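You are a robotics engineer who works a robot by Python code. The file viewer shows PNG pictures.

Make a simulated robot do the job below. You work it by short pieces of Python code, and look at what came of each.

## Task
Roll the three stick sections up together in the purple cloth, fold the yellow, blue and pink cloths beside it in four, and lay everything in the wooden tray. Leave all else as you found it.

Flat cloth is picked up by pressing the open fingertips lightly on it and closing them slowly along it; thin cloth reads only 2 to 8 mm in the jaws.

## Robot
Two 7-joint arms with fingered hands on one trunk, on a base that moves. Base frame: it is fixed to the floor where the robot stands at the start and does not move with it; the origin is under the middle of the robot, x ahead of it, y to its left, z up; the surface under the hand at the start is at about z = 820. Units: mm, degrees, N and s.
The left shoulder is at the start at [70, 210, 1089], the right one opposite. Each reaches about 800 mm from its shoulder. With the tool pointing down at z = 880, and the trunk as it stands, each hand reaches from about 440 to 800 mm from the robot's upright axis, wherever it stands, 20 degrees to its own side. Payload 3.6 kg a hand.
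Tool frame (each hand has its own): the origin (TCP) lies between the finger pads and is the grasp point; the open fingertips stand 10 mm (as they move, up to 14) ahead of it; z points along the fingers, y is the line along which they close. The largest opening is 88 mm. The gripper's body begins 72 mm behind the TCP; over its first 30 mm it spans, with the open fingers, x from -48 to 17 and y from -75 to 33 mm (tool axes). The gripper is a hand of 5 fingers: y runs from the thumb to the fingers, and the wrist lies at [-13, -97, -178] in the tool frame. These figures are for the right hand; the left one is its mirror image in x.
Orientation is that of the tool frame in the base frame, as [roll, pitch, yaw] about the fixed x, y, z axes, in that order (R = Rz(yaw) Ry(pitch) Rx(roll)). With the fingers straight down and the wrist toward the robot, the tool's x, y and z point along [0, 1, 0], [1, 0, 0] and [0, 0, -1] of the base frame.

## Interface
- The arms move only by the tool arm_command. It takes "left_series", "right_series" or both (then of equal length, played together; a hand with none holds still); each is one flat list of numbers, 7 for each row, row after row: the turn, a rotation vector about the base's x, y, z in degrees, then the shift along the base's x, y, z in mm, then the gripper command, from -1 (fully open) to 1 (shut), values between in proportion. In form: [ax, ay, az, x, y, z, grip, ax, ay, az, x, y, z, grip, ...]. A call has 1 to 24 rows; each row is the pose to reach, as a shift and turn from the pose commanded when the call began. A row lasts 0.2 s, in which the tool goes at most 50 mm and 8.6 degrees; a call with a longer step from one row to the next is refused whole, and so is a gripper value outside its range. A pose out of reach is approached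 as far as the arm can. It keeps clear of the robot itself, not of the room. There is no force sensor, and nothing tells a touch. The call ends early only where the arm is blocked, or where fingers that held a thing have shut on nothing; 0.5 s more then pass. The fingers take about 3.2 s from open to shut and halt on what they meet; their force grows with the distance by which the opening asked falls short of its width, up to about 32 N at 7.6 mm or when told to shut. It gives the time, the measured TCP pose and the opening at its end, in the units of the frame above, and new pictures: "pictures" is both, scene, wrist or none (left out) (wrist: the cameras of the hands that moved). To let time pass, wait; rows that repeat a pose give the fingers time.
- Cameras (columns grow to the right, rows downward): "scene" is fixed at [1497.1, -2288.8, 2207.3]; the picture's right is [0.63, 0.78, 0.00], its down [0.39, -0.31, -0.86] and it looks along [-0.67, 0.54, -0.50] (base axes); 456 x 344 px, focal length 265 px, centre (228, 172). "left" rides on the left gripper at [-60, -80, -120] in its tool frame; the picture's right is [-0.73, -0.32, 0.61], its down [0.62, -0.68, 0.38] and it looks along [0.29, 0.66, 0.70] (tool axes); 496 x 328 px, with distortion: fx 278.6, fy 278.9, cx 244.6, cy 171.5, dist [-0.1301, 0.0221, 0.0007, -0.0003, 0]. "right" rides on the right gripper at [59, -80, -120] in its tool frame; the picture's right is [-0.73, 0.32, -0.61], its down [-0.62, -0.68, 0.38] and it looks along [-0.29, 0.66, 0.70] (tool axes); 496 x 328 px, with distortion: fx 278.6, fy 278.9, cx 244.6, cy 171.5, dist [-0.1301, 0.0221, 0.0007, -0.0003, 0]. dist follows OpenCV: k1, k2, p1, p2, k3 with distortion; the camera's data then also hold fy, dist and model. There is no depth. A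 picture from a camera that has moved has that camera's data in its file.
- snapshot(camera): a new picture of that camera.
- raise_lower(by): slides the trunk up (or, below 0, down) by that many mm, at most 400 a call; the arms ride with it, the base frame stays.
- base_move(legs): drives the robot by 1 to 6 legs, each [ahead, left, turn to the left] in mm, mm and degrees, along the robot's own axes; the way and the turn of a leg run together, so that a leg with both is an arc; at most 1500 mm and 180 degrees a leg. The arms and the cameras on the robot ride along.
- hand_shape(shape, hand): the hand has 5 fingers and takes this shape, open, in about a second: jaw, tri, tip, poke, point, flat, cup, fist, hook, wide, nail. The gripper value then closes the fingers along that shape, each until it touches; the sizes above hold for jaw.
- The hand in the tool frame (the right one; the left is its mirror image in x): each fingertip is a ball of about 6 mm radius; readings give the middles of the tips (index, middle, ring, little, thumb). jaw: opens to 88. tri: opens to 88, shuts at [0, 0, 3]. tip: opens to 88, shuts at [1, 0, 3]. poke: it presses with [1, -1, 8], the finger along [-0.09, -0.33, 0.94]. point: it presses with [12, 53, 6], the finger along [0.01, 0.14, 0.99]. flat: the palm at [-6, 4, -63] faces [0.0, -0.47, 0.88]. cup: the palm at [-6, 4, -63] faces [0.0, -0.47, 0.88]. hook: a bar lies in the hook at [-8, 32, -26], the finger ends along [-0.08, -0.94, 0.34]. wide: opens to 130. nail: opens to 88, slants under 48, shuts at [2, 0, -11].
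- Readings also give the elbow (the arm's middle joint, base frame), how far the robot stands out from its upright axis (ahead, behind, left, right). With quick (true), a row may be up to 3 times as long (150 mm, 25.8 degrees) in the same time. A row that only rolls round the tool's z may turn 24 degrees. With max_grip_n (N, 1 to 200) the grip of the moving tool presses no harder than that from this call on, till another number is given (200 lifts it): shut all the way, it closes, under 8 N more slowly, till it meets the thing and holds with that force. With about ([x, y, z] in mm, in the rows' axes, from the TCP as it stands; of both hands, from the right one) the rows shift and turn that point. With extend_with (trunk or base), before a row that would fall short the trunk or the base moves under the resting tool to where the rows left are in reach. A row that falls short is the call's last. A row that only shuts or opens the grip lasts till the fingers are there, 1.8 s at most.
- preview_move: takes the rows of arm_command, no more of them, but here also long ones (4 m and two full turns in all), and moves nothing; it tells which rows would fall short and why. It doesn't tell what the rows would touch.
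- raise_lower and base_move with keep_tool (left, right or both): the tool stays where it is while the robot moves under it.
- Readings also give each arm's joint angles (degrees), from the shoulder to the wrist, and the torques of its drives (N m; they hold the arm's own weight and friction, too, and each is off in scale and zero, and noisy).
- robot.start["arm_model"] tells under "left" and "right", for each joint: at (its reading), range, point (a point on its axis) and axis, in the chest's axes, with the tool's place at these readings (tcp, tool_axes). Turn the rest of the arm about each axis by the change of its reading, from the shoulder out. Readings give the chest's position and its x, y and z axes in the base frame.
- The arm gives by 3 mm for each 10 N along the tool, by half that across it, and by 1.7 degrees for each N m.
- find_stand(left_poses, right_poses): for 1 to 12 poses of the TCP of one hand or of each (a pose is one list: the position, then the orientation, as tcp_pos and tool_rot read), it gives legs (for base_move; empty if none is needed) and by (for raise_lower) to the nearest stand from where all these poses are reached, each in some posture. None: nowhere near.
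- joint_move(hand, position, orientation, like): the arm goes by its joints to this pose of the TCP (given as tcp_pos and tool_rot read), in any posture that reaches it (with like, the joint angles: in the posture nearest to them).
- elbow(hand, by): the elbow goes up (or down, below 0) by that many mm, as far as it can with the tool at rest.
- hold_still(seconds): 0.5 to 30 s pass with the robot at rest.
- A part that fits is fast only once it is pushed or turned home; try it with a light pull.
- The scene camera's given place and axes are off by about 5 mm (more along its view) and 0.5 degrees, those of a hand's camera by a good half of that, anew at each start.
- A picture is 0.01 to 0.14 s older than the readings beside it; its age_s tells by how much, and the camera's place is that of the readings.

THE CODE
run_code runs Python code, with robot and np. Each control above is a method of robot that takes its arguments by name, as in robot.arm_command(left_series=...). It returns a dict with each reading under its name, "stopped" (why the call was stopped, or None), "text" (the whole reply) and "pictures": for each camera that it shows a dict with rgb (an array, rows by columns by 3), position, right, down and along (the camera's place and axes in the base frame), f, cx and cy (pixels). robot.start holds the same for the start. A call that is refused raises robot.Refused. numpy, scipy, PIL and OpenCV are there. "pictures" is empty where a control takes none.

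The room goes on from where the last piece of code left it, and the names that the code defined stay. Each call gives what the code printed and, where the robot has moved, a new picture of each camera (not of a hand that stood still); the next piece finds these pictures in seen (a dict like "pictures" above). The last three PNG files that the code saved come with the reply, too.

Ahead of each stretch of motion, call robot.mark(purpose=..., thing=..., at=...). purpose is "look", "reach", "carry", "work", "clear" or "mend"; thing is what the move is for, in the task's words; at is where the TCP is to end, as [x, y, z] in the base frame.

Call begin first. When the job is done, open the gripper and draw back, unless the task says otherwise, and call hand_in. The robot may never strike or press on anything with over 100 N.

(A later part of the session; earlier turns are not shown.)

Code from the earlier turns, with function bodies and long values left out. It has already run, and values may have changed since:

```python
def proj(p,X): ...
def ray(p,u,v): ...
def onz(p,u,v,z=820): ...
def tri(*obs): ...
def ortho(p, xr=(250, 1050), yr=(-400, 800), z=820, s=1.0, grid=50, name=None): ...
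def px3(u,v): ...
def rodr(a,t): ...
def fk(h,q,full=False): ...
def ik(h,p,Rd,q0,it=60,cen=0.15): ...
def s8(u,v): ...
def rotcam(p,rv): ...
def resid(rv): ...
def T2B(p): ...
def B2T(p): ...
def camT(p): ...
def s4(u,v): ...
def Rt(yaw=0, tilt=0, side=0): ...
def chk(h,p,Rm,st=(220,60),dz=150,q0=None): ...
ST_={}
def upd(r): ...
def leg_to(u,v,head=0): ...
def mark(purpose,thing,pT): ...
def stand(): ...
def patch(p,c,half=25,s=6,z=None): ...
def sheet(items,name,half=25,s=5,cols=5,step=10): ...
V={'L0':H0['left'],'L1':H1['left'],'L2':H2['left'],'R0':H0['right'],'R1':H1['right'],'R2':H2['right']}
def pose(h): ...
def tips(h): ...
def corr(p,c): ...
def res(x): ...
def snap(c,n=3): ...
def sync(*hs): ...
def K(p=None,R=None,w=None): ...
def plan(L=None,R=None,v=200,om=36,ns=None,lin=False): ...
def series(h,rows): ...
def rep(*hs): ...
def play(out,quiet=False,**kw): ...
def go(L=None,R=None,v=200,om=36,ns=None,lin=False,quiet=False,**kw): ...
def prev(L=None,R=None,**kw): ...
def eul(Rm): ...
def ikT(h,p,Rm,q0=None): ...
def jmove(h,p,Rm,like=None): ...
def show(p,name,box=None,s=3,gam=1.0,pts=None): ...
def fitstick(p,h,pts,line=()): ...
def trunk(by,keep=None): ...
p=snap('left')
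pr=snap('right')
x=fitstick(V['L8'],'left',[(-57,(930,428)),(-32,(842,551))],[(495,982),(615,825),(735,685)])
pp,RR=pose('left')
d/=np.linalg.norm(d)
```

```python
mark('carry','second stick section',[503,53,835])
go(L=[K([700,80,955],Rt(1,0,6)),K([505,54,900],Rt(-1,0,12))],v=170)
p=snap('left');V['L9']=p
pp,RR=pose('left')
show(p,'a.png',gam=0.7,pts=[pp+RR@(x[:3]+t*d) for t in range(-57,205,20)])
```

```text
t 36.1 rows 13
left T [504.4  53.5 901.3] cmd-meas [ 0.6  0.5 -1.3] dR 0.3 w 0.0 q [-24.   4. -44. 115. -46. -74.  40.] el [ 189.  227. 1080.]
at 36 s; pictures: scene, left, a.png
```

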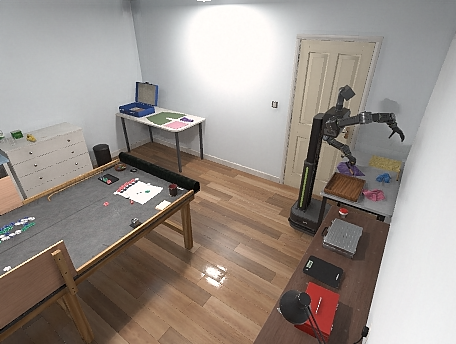

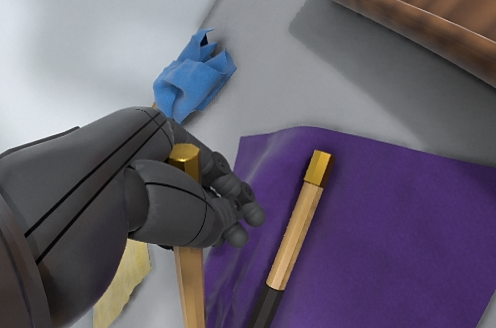

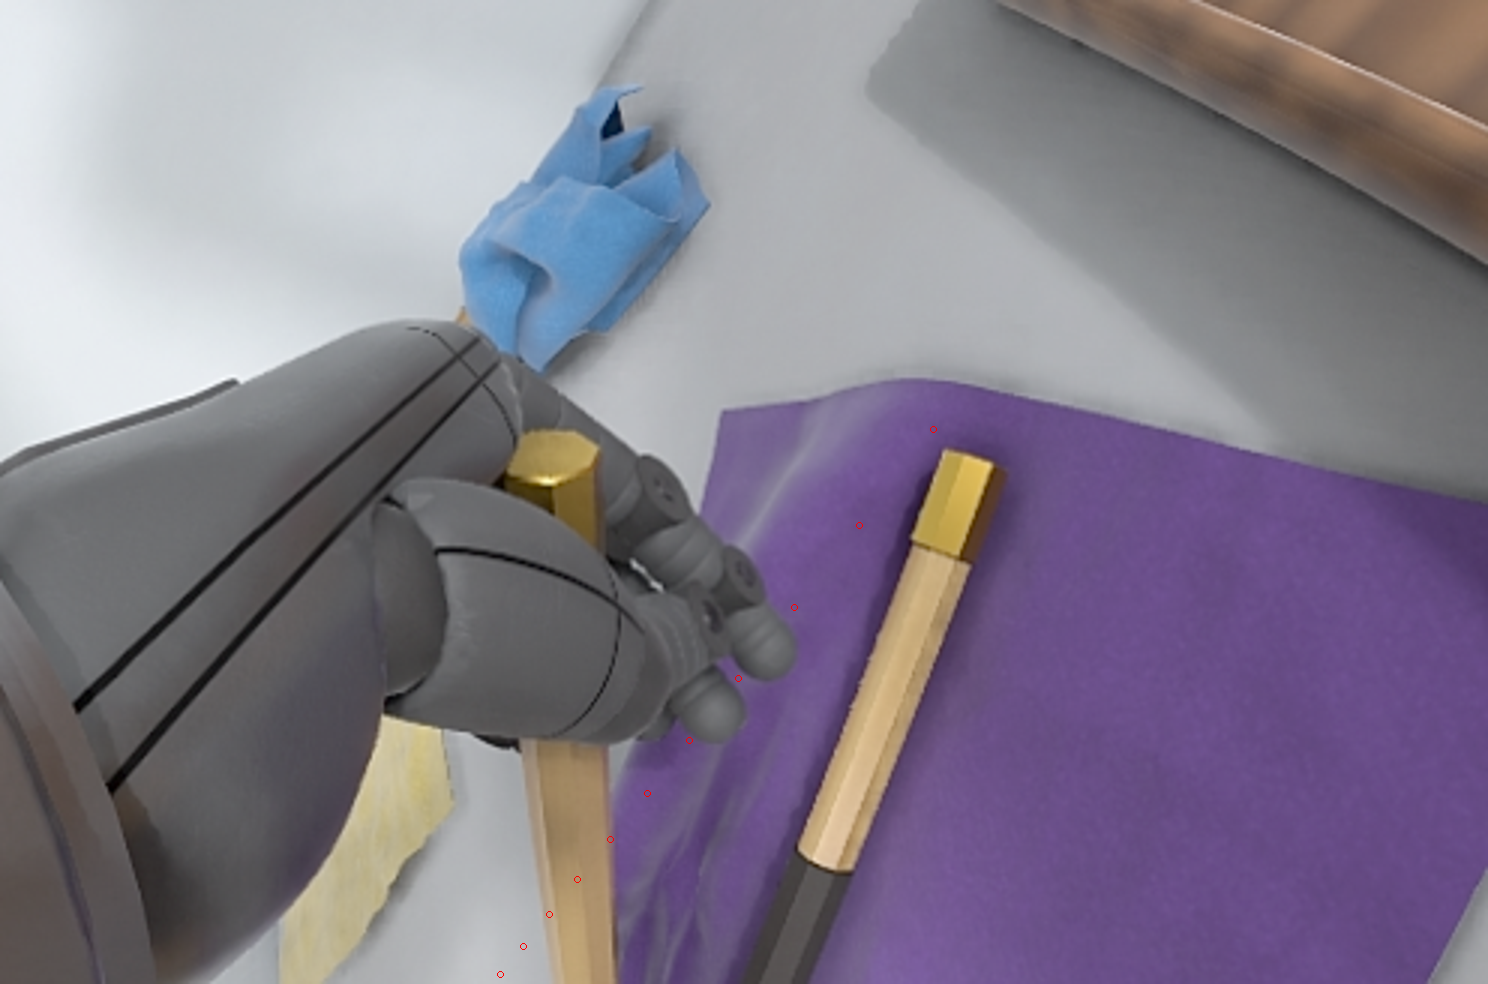

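```python
S3=snap('scene',4)
show(S3,'a.png',(320,120,420,220),10)
ortho(V['L9'],(300,800),(-100,400),823,s=2,grid=50,name='b.png')
print(ST_['left_fingertips'],tips('left'))
show(snap('right'),'c.png',s=2)
```

```text
[[-5.2, -0.5, 0.6], [8.8, -4.8, -1.2], [21.7, 4.1, -1.3], [36.7, 2.9, -9.3], [1.1, 12.0, -4.0]] [[503.8  48.6 899.6]
 [499.7  62.  904.3]
 [508.8  74.4 907.1]
 [507.7  87.4 918.1]
 [516.4  53.6 905.4]]
at 36 s; pictures: a.png, b.png, c.png
```

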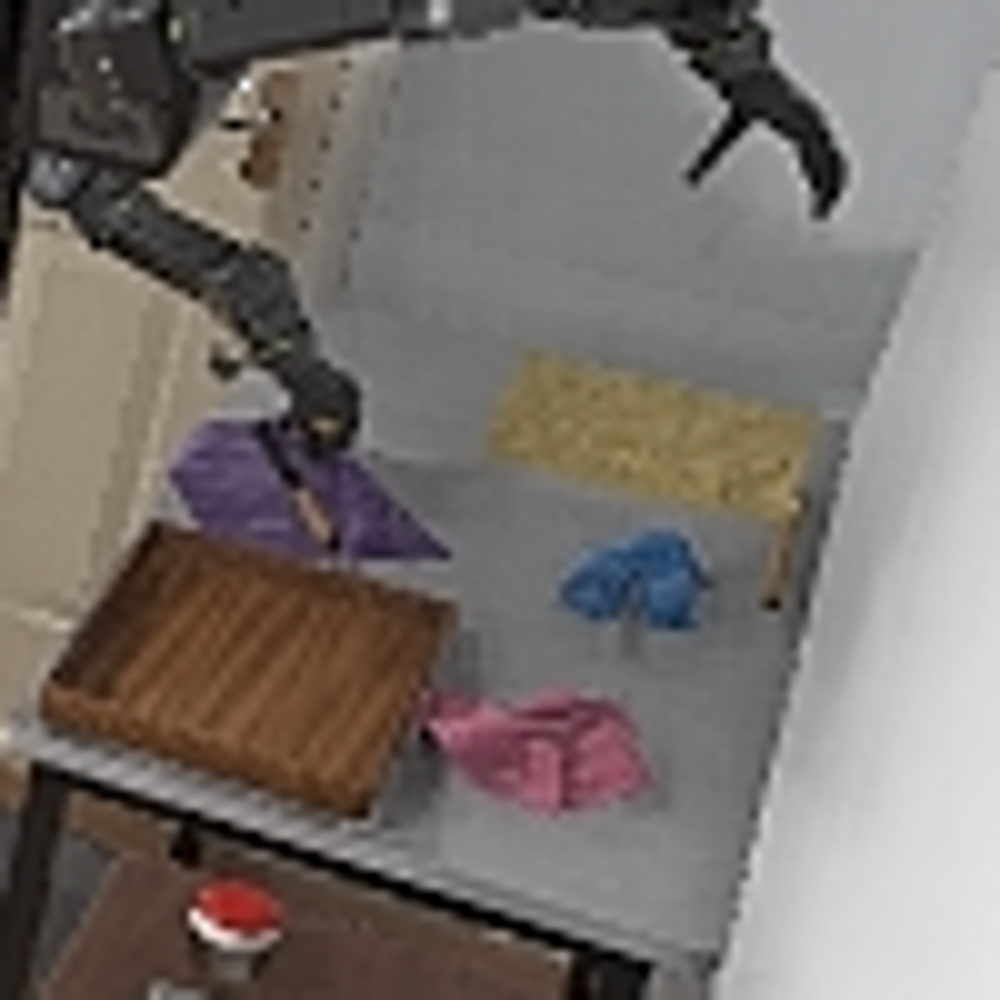

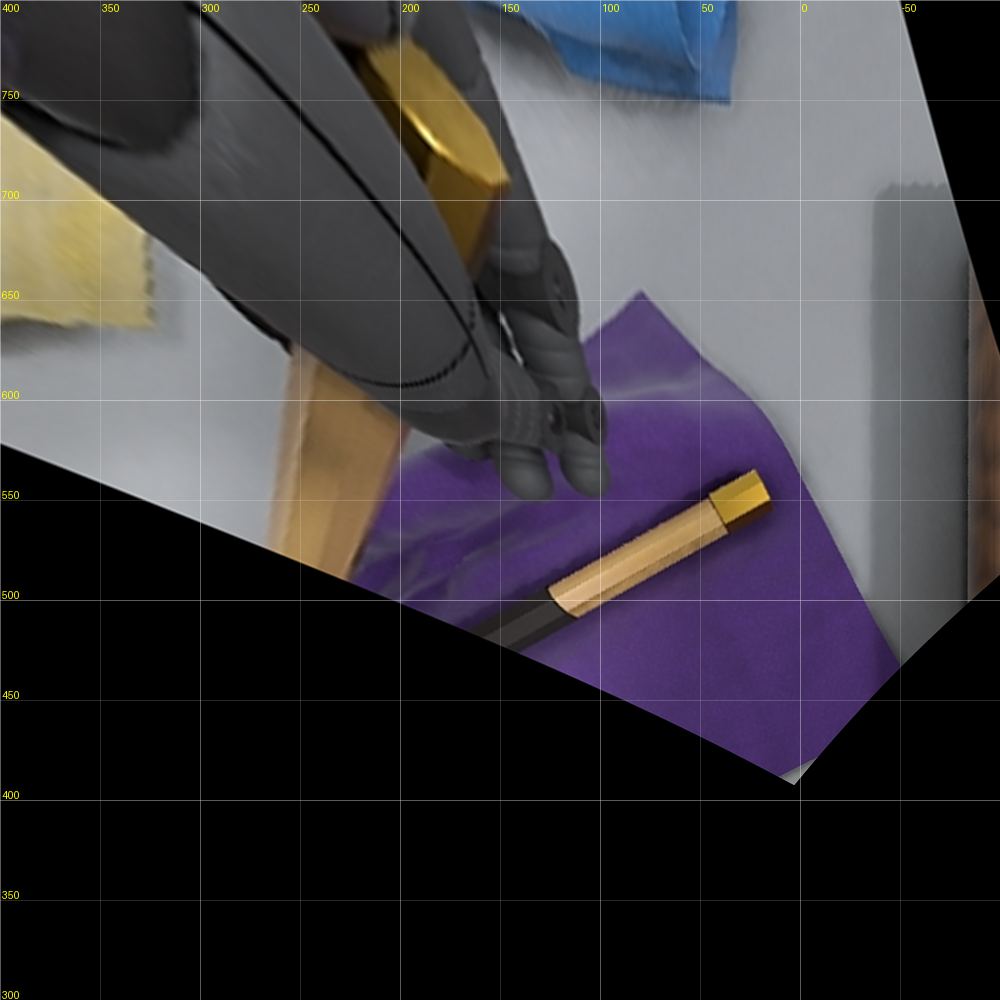

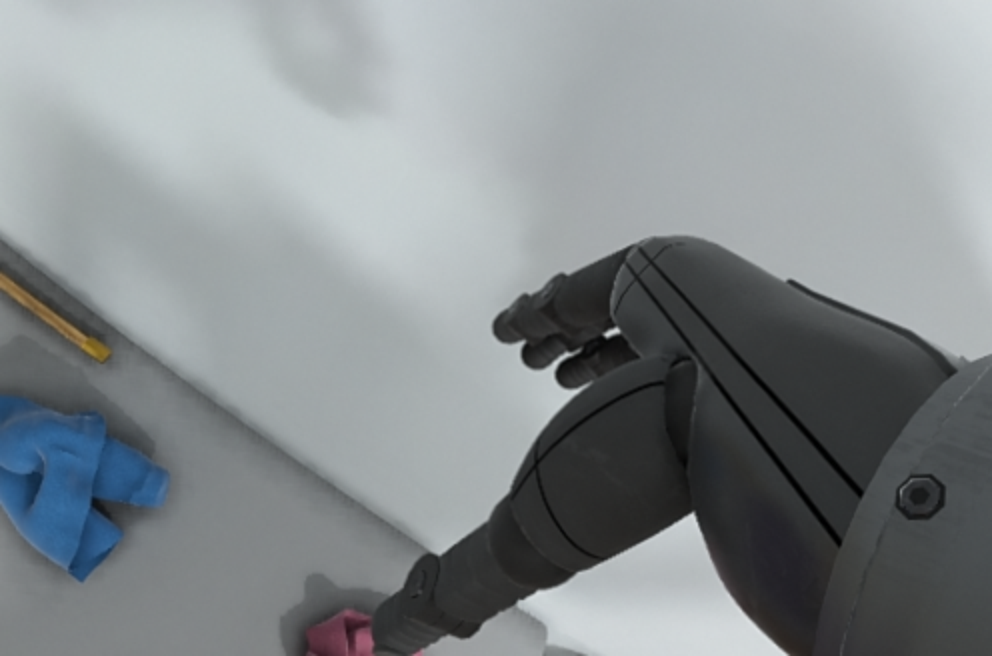

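```python
p=V['L9']
def ang(a,b): return np.arccos(ray(p,*px3(*a))@ray(p,*px3(*b)))
for a,b in (((505,470),(600,450)),((522,755),(608,750)),((541,978),(616,972))): print(ang(a,b), 14.5/ang(a,b),13/ang(a,b))
r0=ray(p,*px3(553,455));r1=ray(p,*px3(578,975));r2=ray(p,*px3(565,752))
for D0 in (105,115,125,135):
    A=p['position']+D0*r0
    best=None
    for D1 in np.arange(100,300,1.):
        B=p['position']+D1*r1;dd=(B-A)/np.linalg.norm(B-A);E=A+262*dd
        if best is None or abs(E[2]-831)<best[0]:best=(abs(E[2]-831),D1,E,dd)
    pp,RR=pose('left');loc=RR.T@(A-pp);dl=RR.T@best[3]
    print(D0,A,best[1],best[2],'at tool x=0:',loc-dl*loc[0]/dl[0])
ortho(S3,(250,800),(-150,450),823,s=1.6,grid=50,name='a.png')
```

```text
0.11283264174830959 128.5089117415549 115.21488638898025
0.09759542766619347 148.57253404938683 133.20296156151923
0.07968669333030497 181.96262630571005 163.1389063430504
105 [503.2  22.8 957.3] 222.0 [473.6 250.5 831. ] at tool x=0: [  0.   -3.9 -45.1]
115 [510.8  27.7 953. ] 217.0 [461.9 254.4 831. ] at tool x=0: [  0.    2.9 -43.7]
125 [518.3  32.7 948.7] 217.0 [452.8 257.3 831. ] at tool x=0: [  0.   10.6 -42.1]
135 [525.9  37.6 944.4] 220.0 [446.1 259.8 830.8] at tool x=0: [  0.   19.  -40.3]
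at 36 s; pictures: a.png
```

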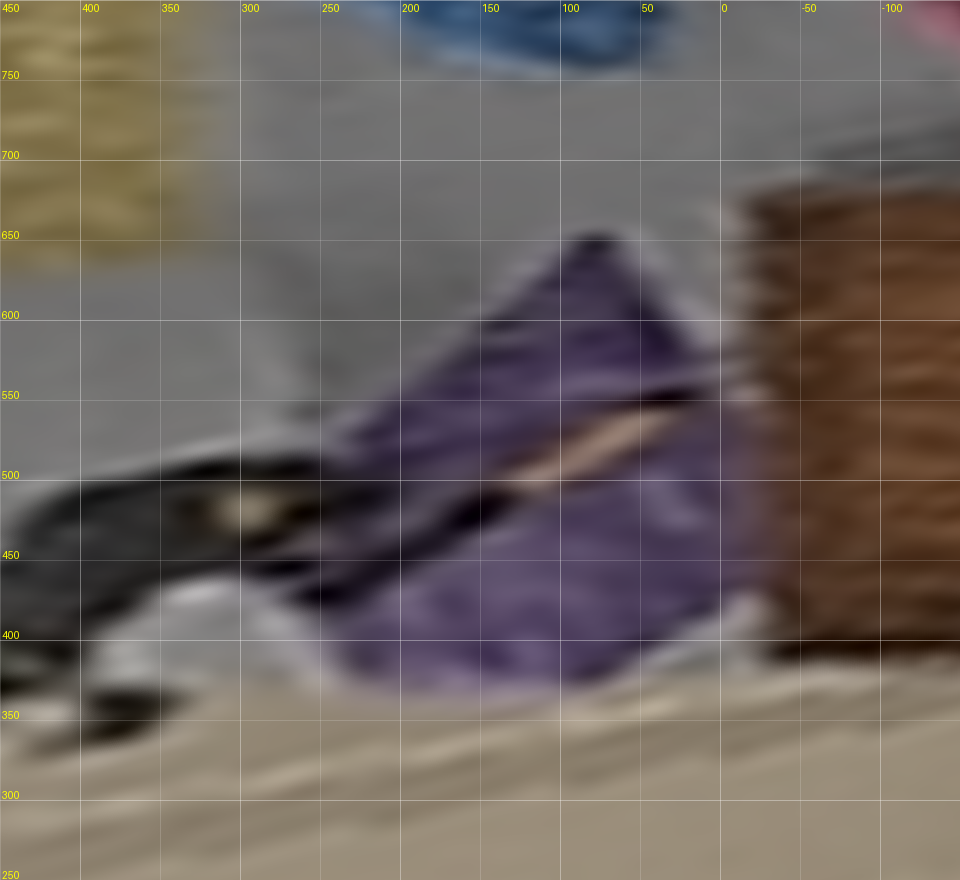

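```python
def jsim(h,q1,n=8):
    cp=B2T(ST_['chest position']);A=B2T(np.array(ST_['chest axes'])).T;q0=np.array(ST_[h+'_joint angles'])
    for s in np.linspace(0,1,n):
        pp,RR,pts,_=fk(h,q0+(np.array(q1)-q0)*s,True);print((cp+A@pp).round(),'wrist',(cp+A@pts[5]).round(),'el',(cp+A@pts[3]).round())
for P_,Rm in(([570,-190,1000],Rt(75)),([600,-190,1000],Rt(80,-10))):
    q,ep,er,el=ikT('right',P_,Rm);print(q,ep,er,el)
jsim('right',q)
```

```text
[ 39.4  73.4 -73.2 122.1  83.2 -38.6 -37.5] 2.477747184196161e-13 2.2789391533502464e-14 [ 368.1 -482.4 1286.4]
[ 41.3  71.  -73.9 111.1 110.8 -37.2 -67.9] 2.428351918216984e-13 3.87892870558203e-14 [ 378.3 -477.5 1280. ]
[ 799.  -23. 1297.] wrist [ 702.  -35. 1475.] el [ 551. -283. 1510.]
[ 721.   45. 1257.] wrist [ 715.  -72. 1423.] el [ 560. -319. 1454.]
[ 703.   76. 1294.] wrist [ 718. -112. 1369.] el [ 554. -352. 1400.]
[ 756.   45. 1316.] wrist [ 711. -153. 1315.] el [ 534. -384. 1352.]
[ 818.  -35. 1263.] wrist [ 694. -196. 1264.] el [ 503. -412. 1313.]
[ 816. -122. 1148.] wrist [ 666. -238. 1219.] el [ 463. -438. 1287.]
[ 730. -177. 1039.] wrist [ 631. -279. 1183.] el [ 420. -460. 1276.]
[ 600. -190. 1000.] wrist [ 590. -317. 1158.] el [ 378. -478. 1280.]
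at 36 s; pictures: none, as the robot has not moved
```

```python
mark('mend','purple cloth',[575,-190,1000])
jmove('right',[575,-190,1000],Rt(78))
p=snap('right');V['R9']=p
show(p,'a.png',gam=0.7)
ortho(p,(300,800),(-100,400),823,s=2,grid=50,name='b.png')
```

```text
right T [ 575.9 -190.7  999.6] cmd-meas [-0.9  0.7  0.4] dR 0.2 w 87.8 q [ 39.  72. -72. 120.  87. -41. -43.] el [ 373. -478. 1283.]
at 40 s; pictures: scene, right, a.png, b.png
```

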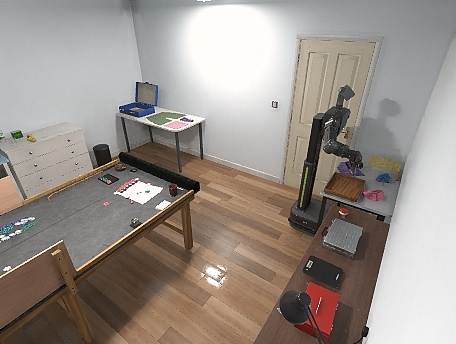

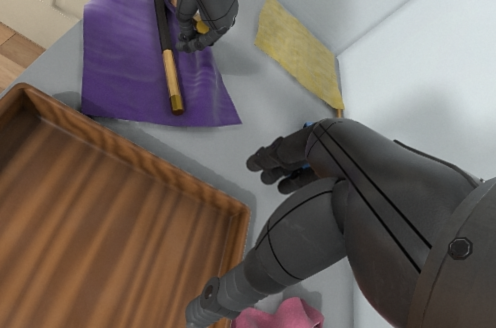

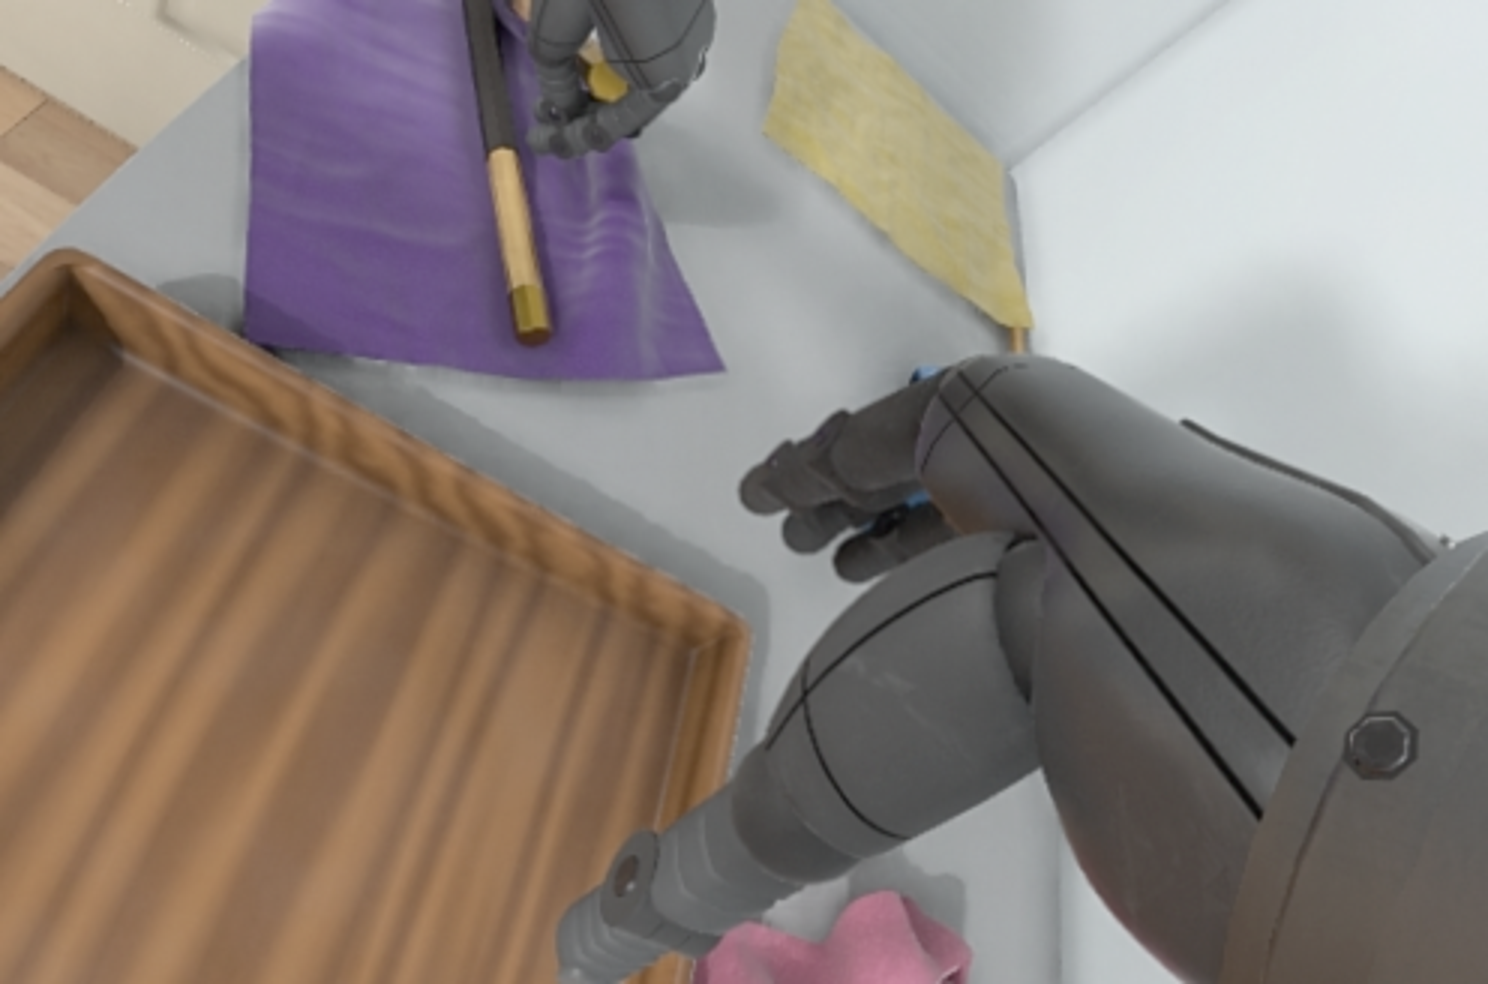

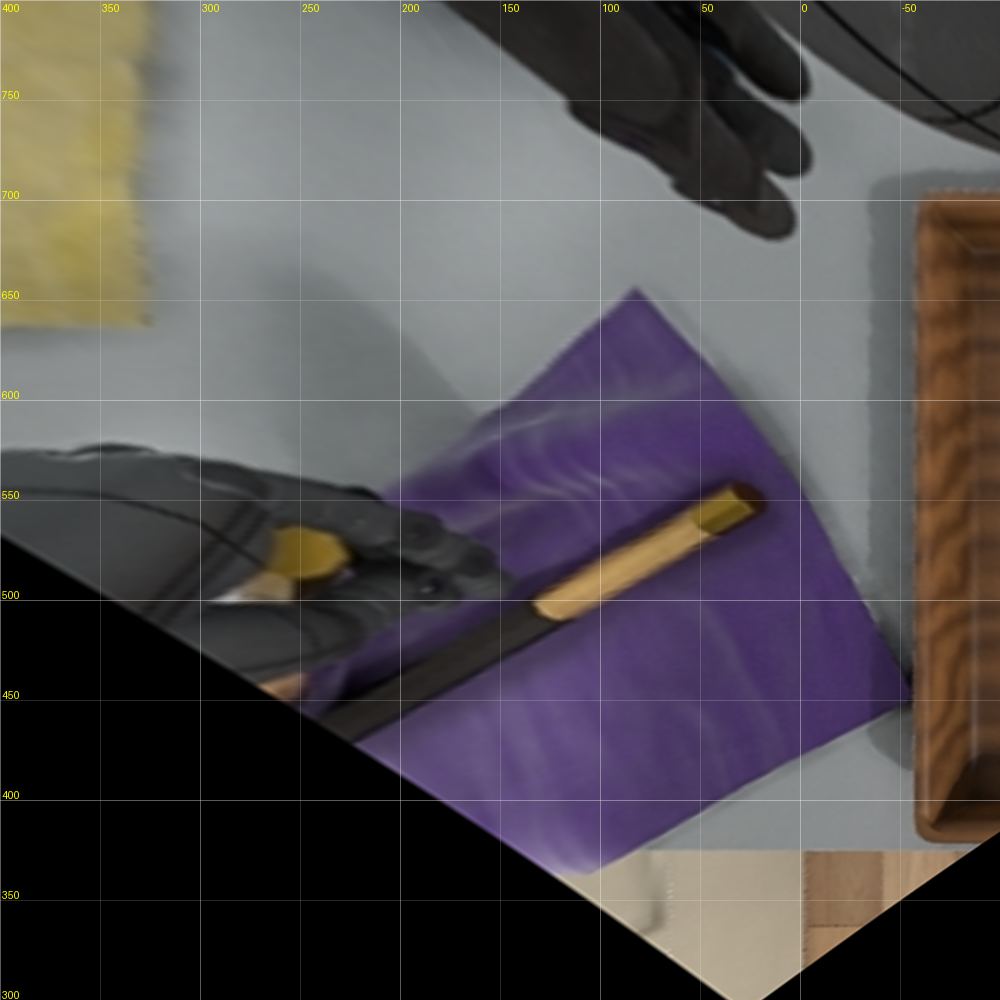

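```python
mark('mend','second stick section and purple cloth',[590,54,895])
go(L=[K([585,54,896],Rt(-6,0,12))],R=[K([575,-175,1000],Rt(88,-14))],v=60)
p=snap('right');V['R10']=p
show(p,'a.png',(0,0,330,220),4.5,gam=0.7)
ortho(p,(300,800),(-100,400),823,s=2,grid=50,name='b.png')
```

```text
t 42.5 rows 7
left T [584.6  53.5 897. ] cmd-meas [ 0.4  0.5 -1. ] dR 0.5 w 0.0 q [-11.   2. -38. 108. -34. -72.  30.] el [ 254.  219. 1065.]
right T [ 574.5 -175.3 1000.1] cmd-meas [ 0.5  0.3 -0.1] dR 0.1 w 87.8 q [ 33.  70. -67. 112. 115. -42. -78.] el [ 370. -474. 1269.]
at 43 s; pictures: scene, right, left, a.png, b.png
```

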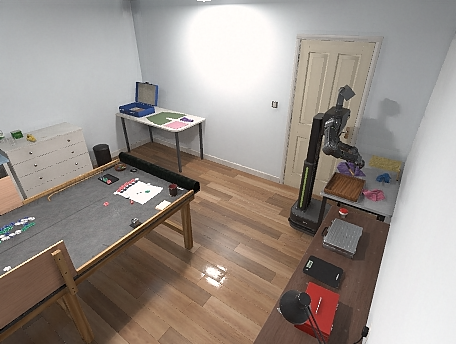

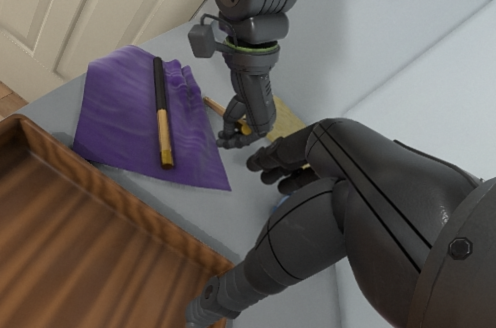

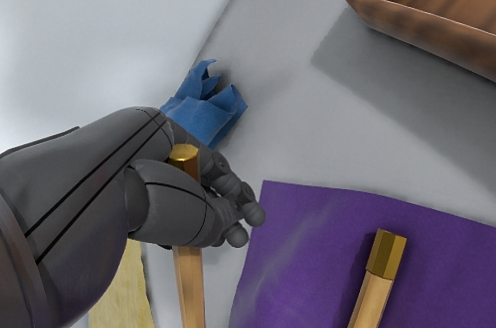

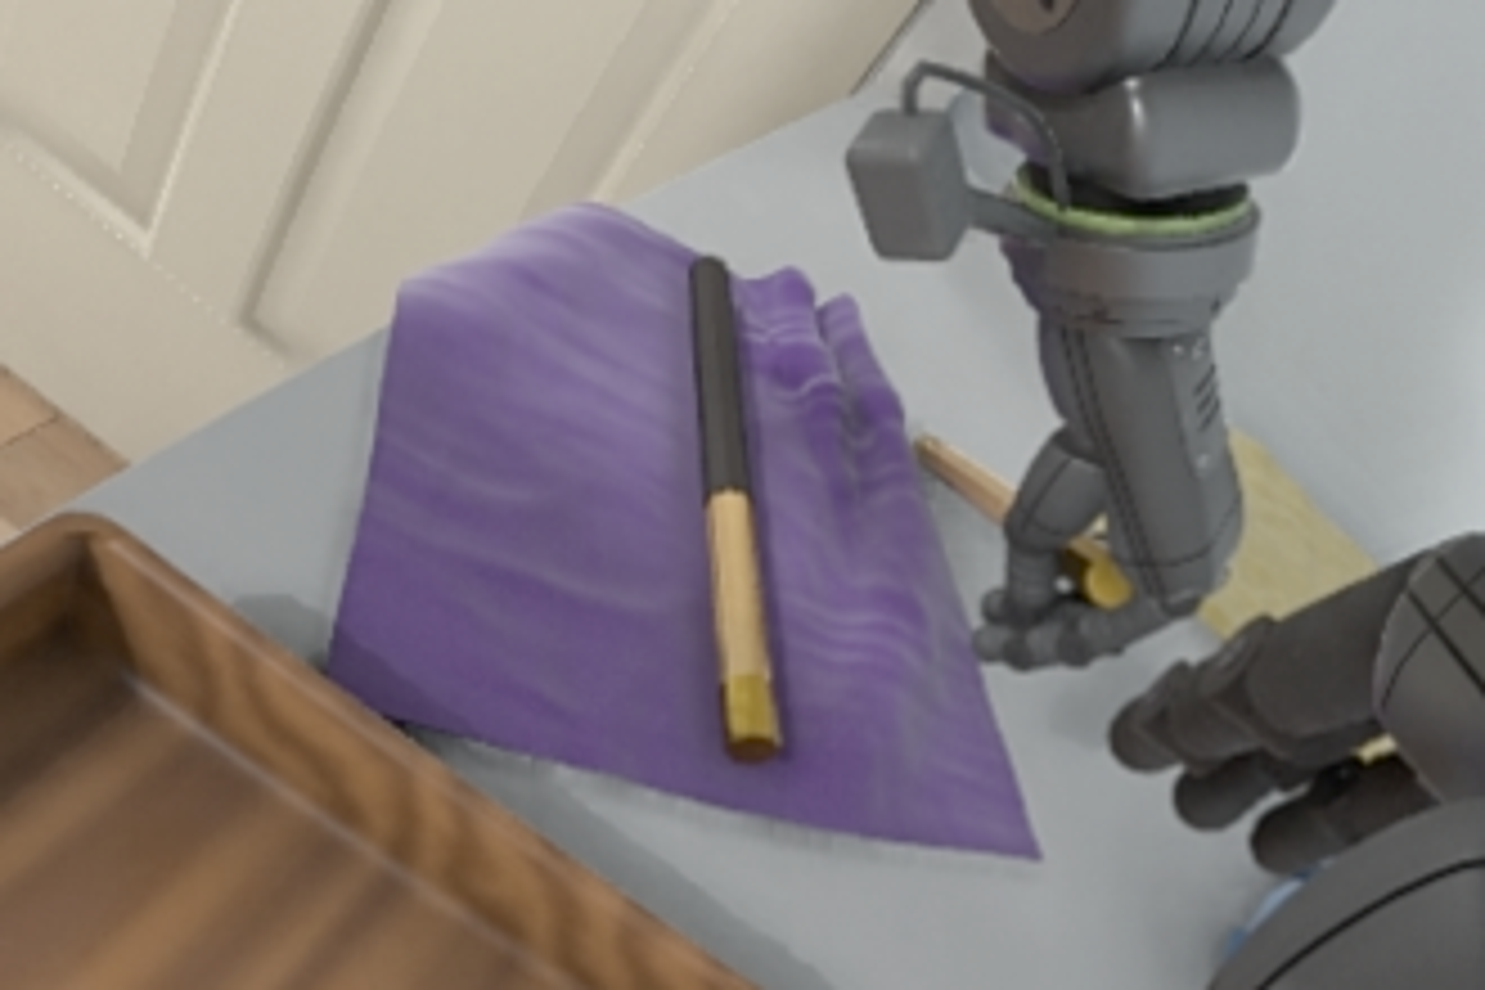

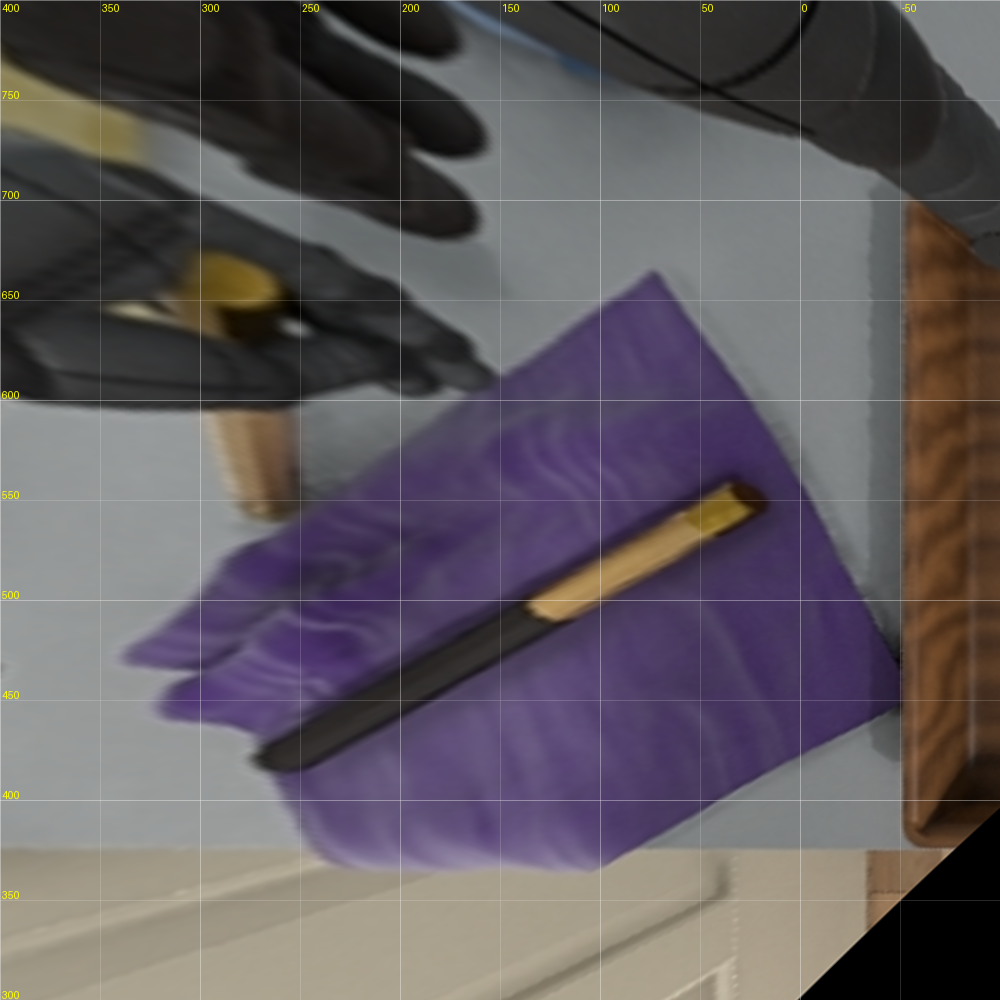

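```python
for P_,Rm in(([490,265,900],Rt(32)),([497,272,832],Rt(32)),([497,272,832],Rt(45)),([660,250,840],Rt(5))):
    print(ikT('right',P_,Rm))
print(ikT('left',[780,340,1010],Rt(-6,0,12)))
prev(L=[K([620,90,985]),K([780,340,1010])])
prev(R=[K([540,0,985],Rt(65,-8)),K([492,262,900],Rt(35)),K([497,272,832],Rt(32)),K([660,250,840],Rt(5))])
```

```text
(array([  8.8, -17. , -75.4,  74.6, -22.6, -67.4,  48.7]), np.float64(1.632702903446565e-13), np.float64(3.3702471368623885e-14), array([ 341.4,  -80.4, 1089.5]))
(array([ 13.7, -20.9, -80.8,  54. , -21.9, -54.4,  60.4]), np.float64(3.683874580478835e-13), np.float64(9.428074841642098e-15), array([ 360.9,  -61. , 1102.9]))
(array([ 16.6, -17.6, -82.1,  57.5, -11.9, -48.8,  46.2]), np.float64(2.3437142008433856e-13), np.float64(1.4118284353871222e-14), array([ 375.7,  -77.3, 1099.4]))
(array([ 35.7, -23. , -78.7,  13.8,  -9.9, -48.1,  82.7]), np.float64(196.5613655205904), np.float64(14.570273944955892), array([ 453.8,  -51.9, 1153.5]))
(array([ 41.9,  57. , -59. ,  96.3,  33.2, -56. ,  36.4]), np.float64(1.7053025658242404e-13), np.float64(1.8950213392554873e-14), array([ 430.3,  466. , 1241.5]))
12 rows: every row is in reach
20 rows: right hand would fall short: row 5, 6, 7, 8, 9, 10, 11, 12, 13, 14, 15, 16, 17, 18, 19, 20 (row 5: the arm would meet the other arm; short by 8.0 mm and 1.0 degrees; the last pose is in reach with the trunk moved by -200.0 mm; with extend_with the robot looks for a place from which the rows are in reach)
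at 43 s; pictures: scene
```

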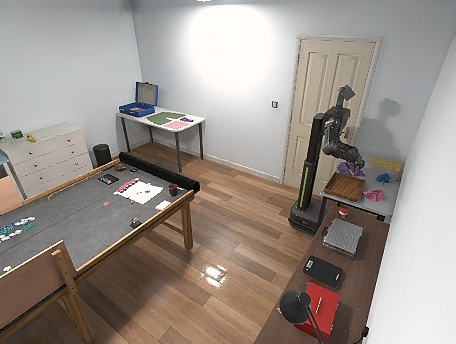

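```python
pl=snap('left');pr=V['R10']
def pz(u,v,box,s): return ((u+0.5)/s-0.5+box[0],(v+0.5)/s-0.5+box[1])
A,e=tri((pl,*px3(550,457)),(pr,*pz(1106,586,(0,0),4.5)));print(A,e)
d=ray(pr,*pz(922,442,(0,0),4.5))
for z in (826,828,832,836):
    E=onz(pr,*pz(922,442,(0,0),4.5),z);print(E,np.linalg.norm(E-A))
E=onz(pr,*pz(922,442,(0,0),4.5),828)
pp,RR=pose('left');Al,El=RR.T@(A-pp),RR.T@(E-pp);print(Al,El)
tl=np.array(ST_['left_fingertips'])
for sd in (24,28,31):
    Rm=Rt(-17,0,sd);print(sd,Rm@Al,Rm@El,(tl@Rm.T)[:,2].min(),ikT('left',[700,70,835],Rm)[:2])
```

```text
[592.3  29.6 947.1] [0.04216469199763254, 0.042164691997471575]
[542.1 261.5 826. ] 266.40553061964647
[541.9 257.5 828. ] 262.09146759864996
[541.4 249.6 832. ] 253.4769053229764
[541.  241.7 836. ] 244.88201816303408
[-12.    9.8 -53.9] [179.8 -62.  109.7]
24 [ -0.3 -34.3  44.4] [  1.8 217.9 -27.1] -2.663157818579722 (array([ 18.8,  10. , -57.5,  75.9, -21.2, -63.2,  40.9]), np.float64(1.214175959108492e-13))
28 [ -1.1 -37.2  42. ] [  2.2 219.2 -12.4] -2.9710206822019884 (array([ 17.1,   7.2, -55.2,  73.9, -26.9, -64.3,  38.7]), np.float64(2.639549112047733e-13))
31 [ -1.8 -39.2  40. ] [  2.3 219.5  -1.4] -3.192498369953549 (array([ 16. ,   5. , -53.4,  72.2, -31.3, -64.8,  37.3]), np.float64(2.929642751054232e-13))
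at 43 s; pictures: none, as the robot has not moved
```

```python
mark('mend','second stick section',[705,75,837])
go(L=[K([650,66,885],Rt(-13,0,21)),K([703,75,850],Rt(-17,0,28)),K([705,75,836],Rt(-17,0,29))],v=[110,90,35],om=25)
go(L=[K(w=44)],ns=[8],lin=True)
p=snap('right');show(p,'a.png',(0,0,330,220),4.5,gam=0.7)
p=snap('left');ortho(p,(550,850),(-50,350),828,s=2.5,grid=50,name='b.png')
```

```text
t 45.3 rows 11
left T [704.9  75.3 837. ] cmd-meas [ 0.1 -0.3 -1. ] dR 0.4 w 0.0 q [  9.  -0. -40.  74. -37. -59.  27.] el [ 365.  206. 1071.]
t 49.3 rows 8
left T [704.6  74.6 836.4] cmd-meas [ 0.4  0.4 -0.4] dR 0.4 w 42.4 q [  9.  -0. -40.  74. -37. -59.  27.] el [ 365.  206. 1071.]
at 49 s; pictures: scene, left, a.png, b.png
```

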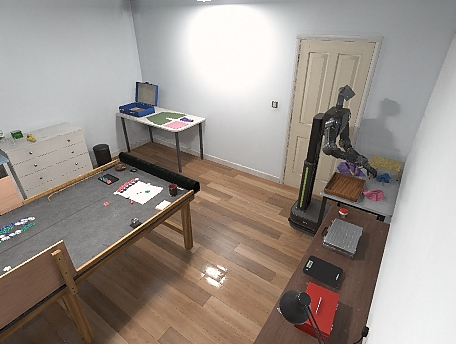

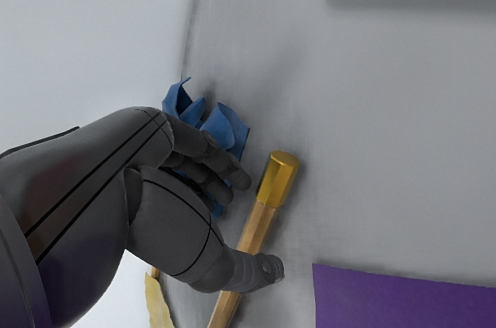

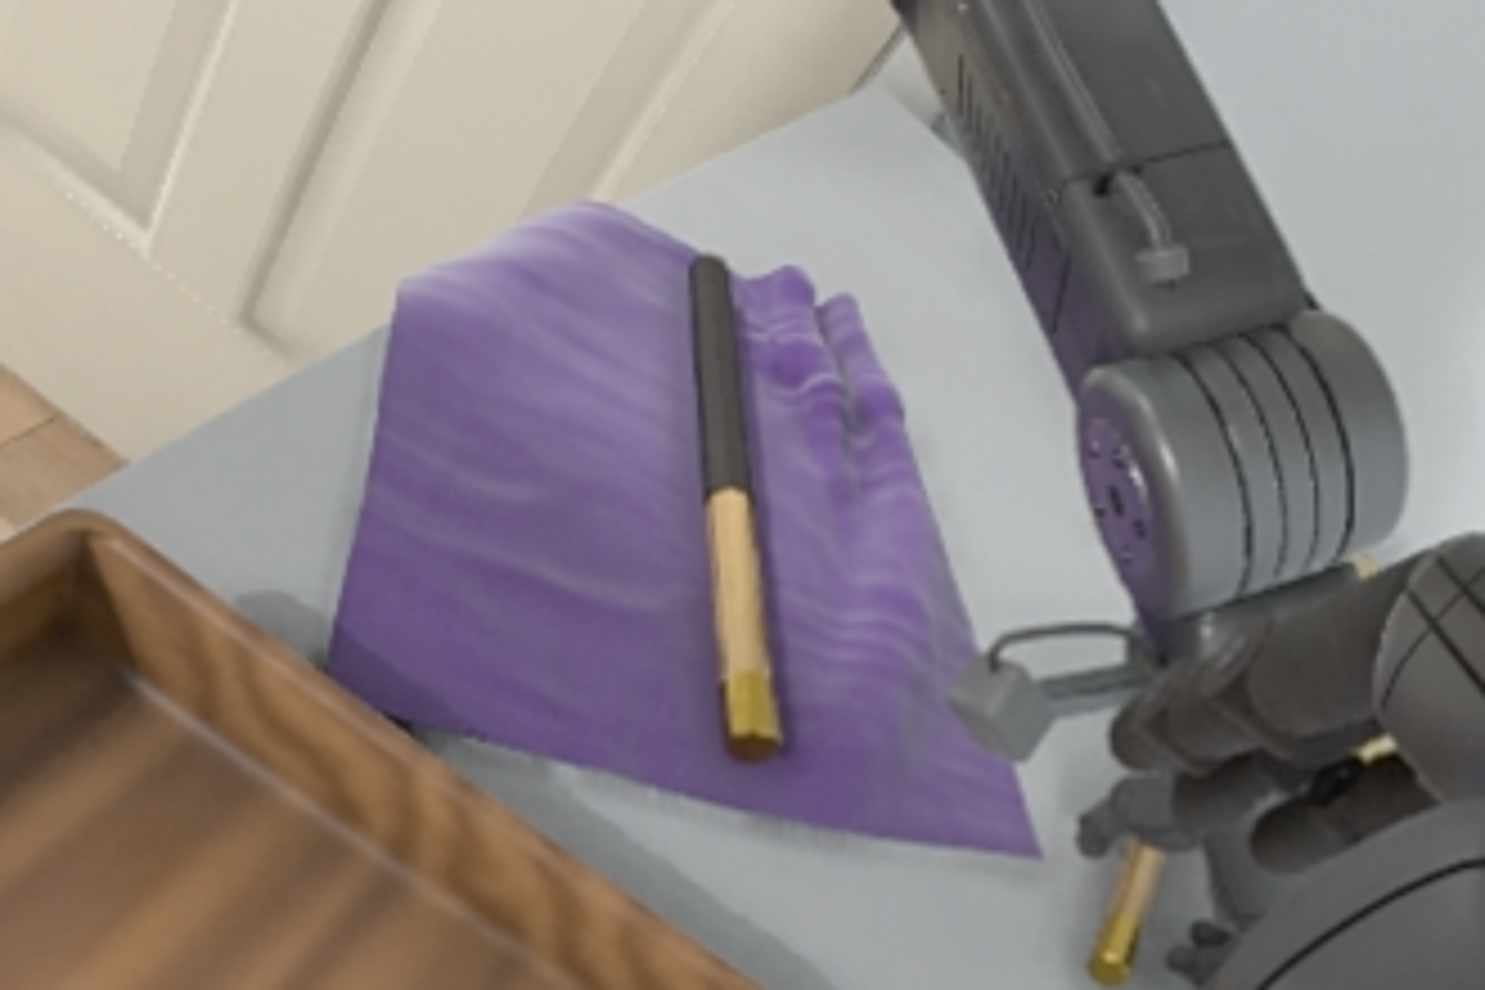

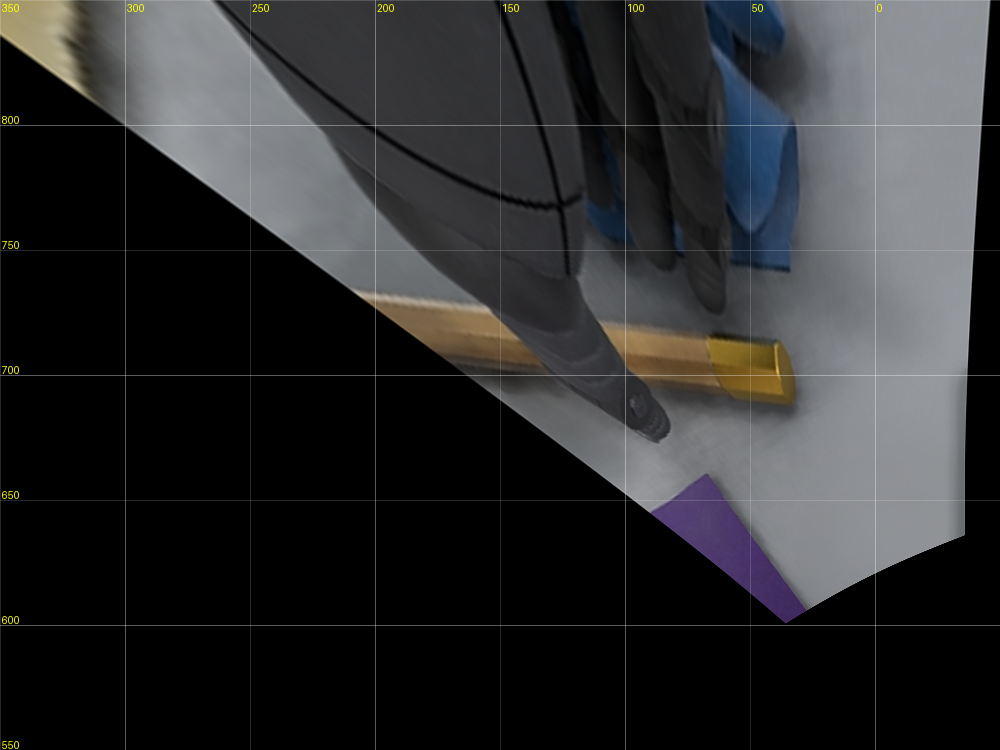

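```python
mark('mend','purple cloth',[497,270,875])
L_=[K([700,70,880],Rt(-12,0,22),44),K([580,200,900],Rt(15,0,6),38),K([497,272,878],Rt(30),38)]
prev(L=L_)
go(L=L_,v=[120,200,140])
p=snap('right');V['R11']=p;show(p,'a.png',(0,0,330,220),4.5,gam=0.7)
p=snap('left');V['L11']=p;show(p,'c.png',gam=0.7);ortho(p,(400,700),(0,400),830,s=2.5,grid=50,name='b.png')
```

```text
10 rows: every row is in reach
t 52.3 rows 12
left T [497.  272.5 879.3] cmd-meas [ 0.  -0.5 -1.3] dR 0.5 w 37.5 q [-39.  13.  -6. 124. -23. -58.  52.] el [ 127.  292. 1119.]
at 52 s; pictures: scene, left, a.png, c.png, b.png
```

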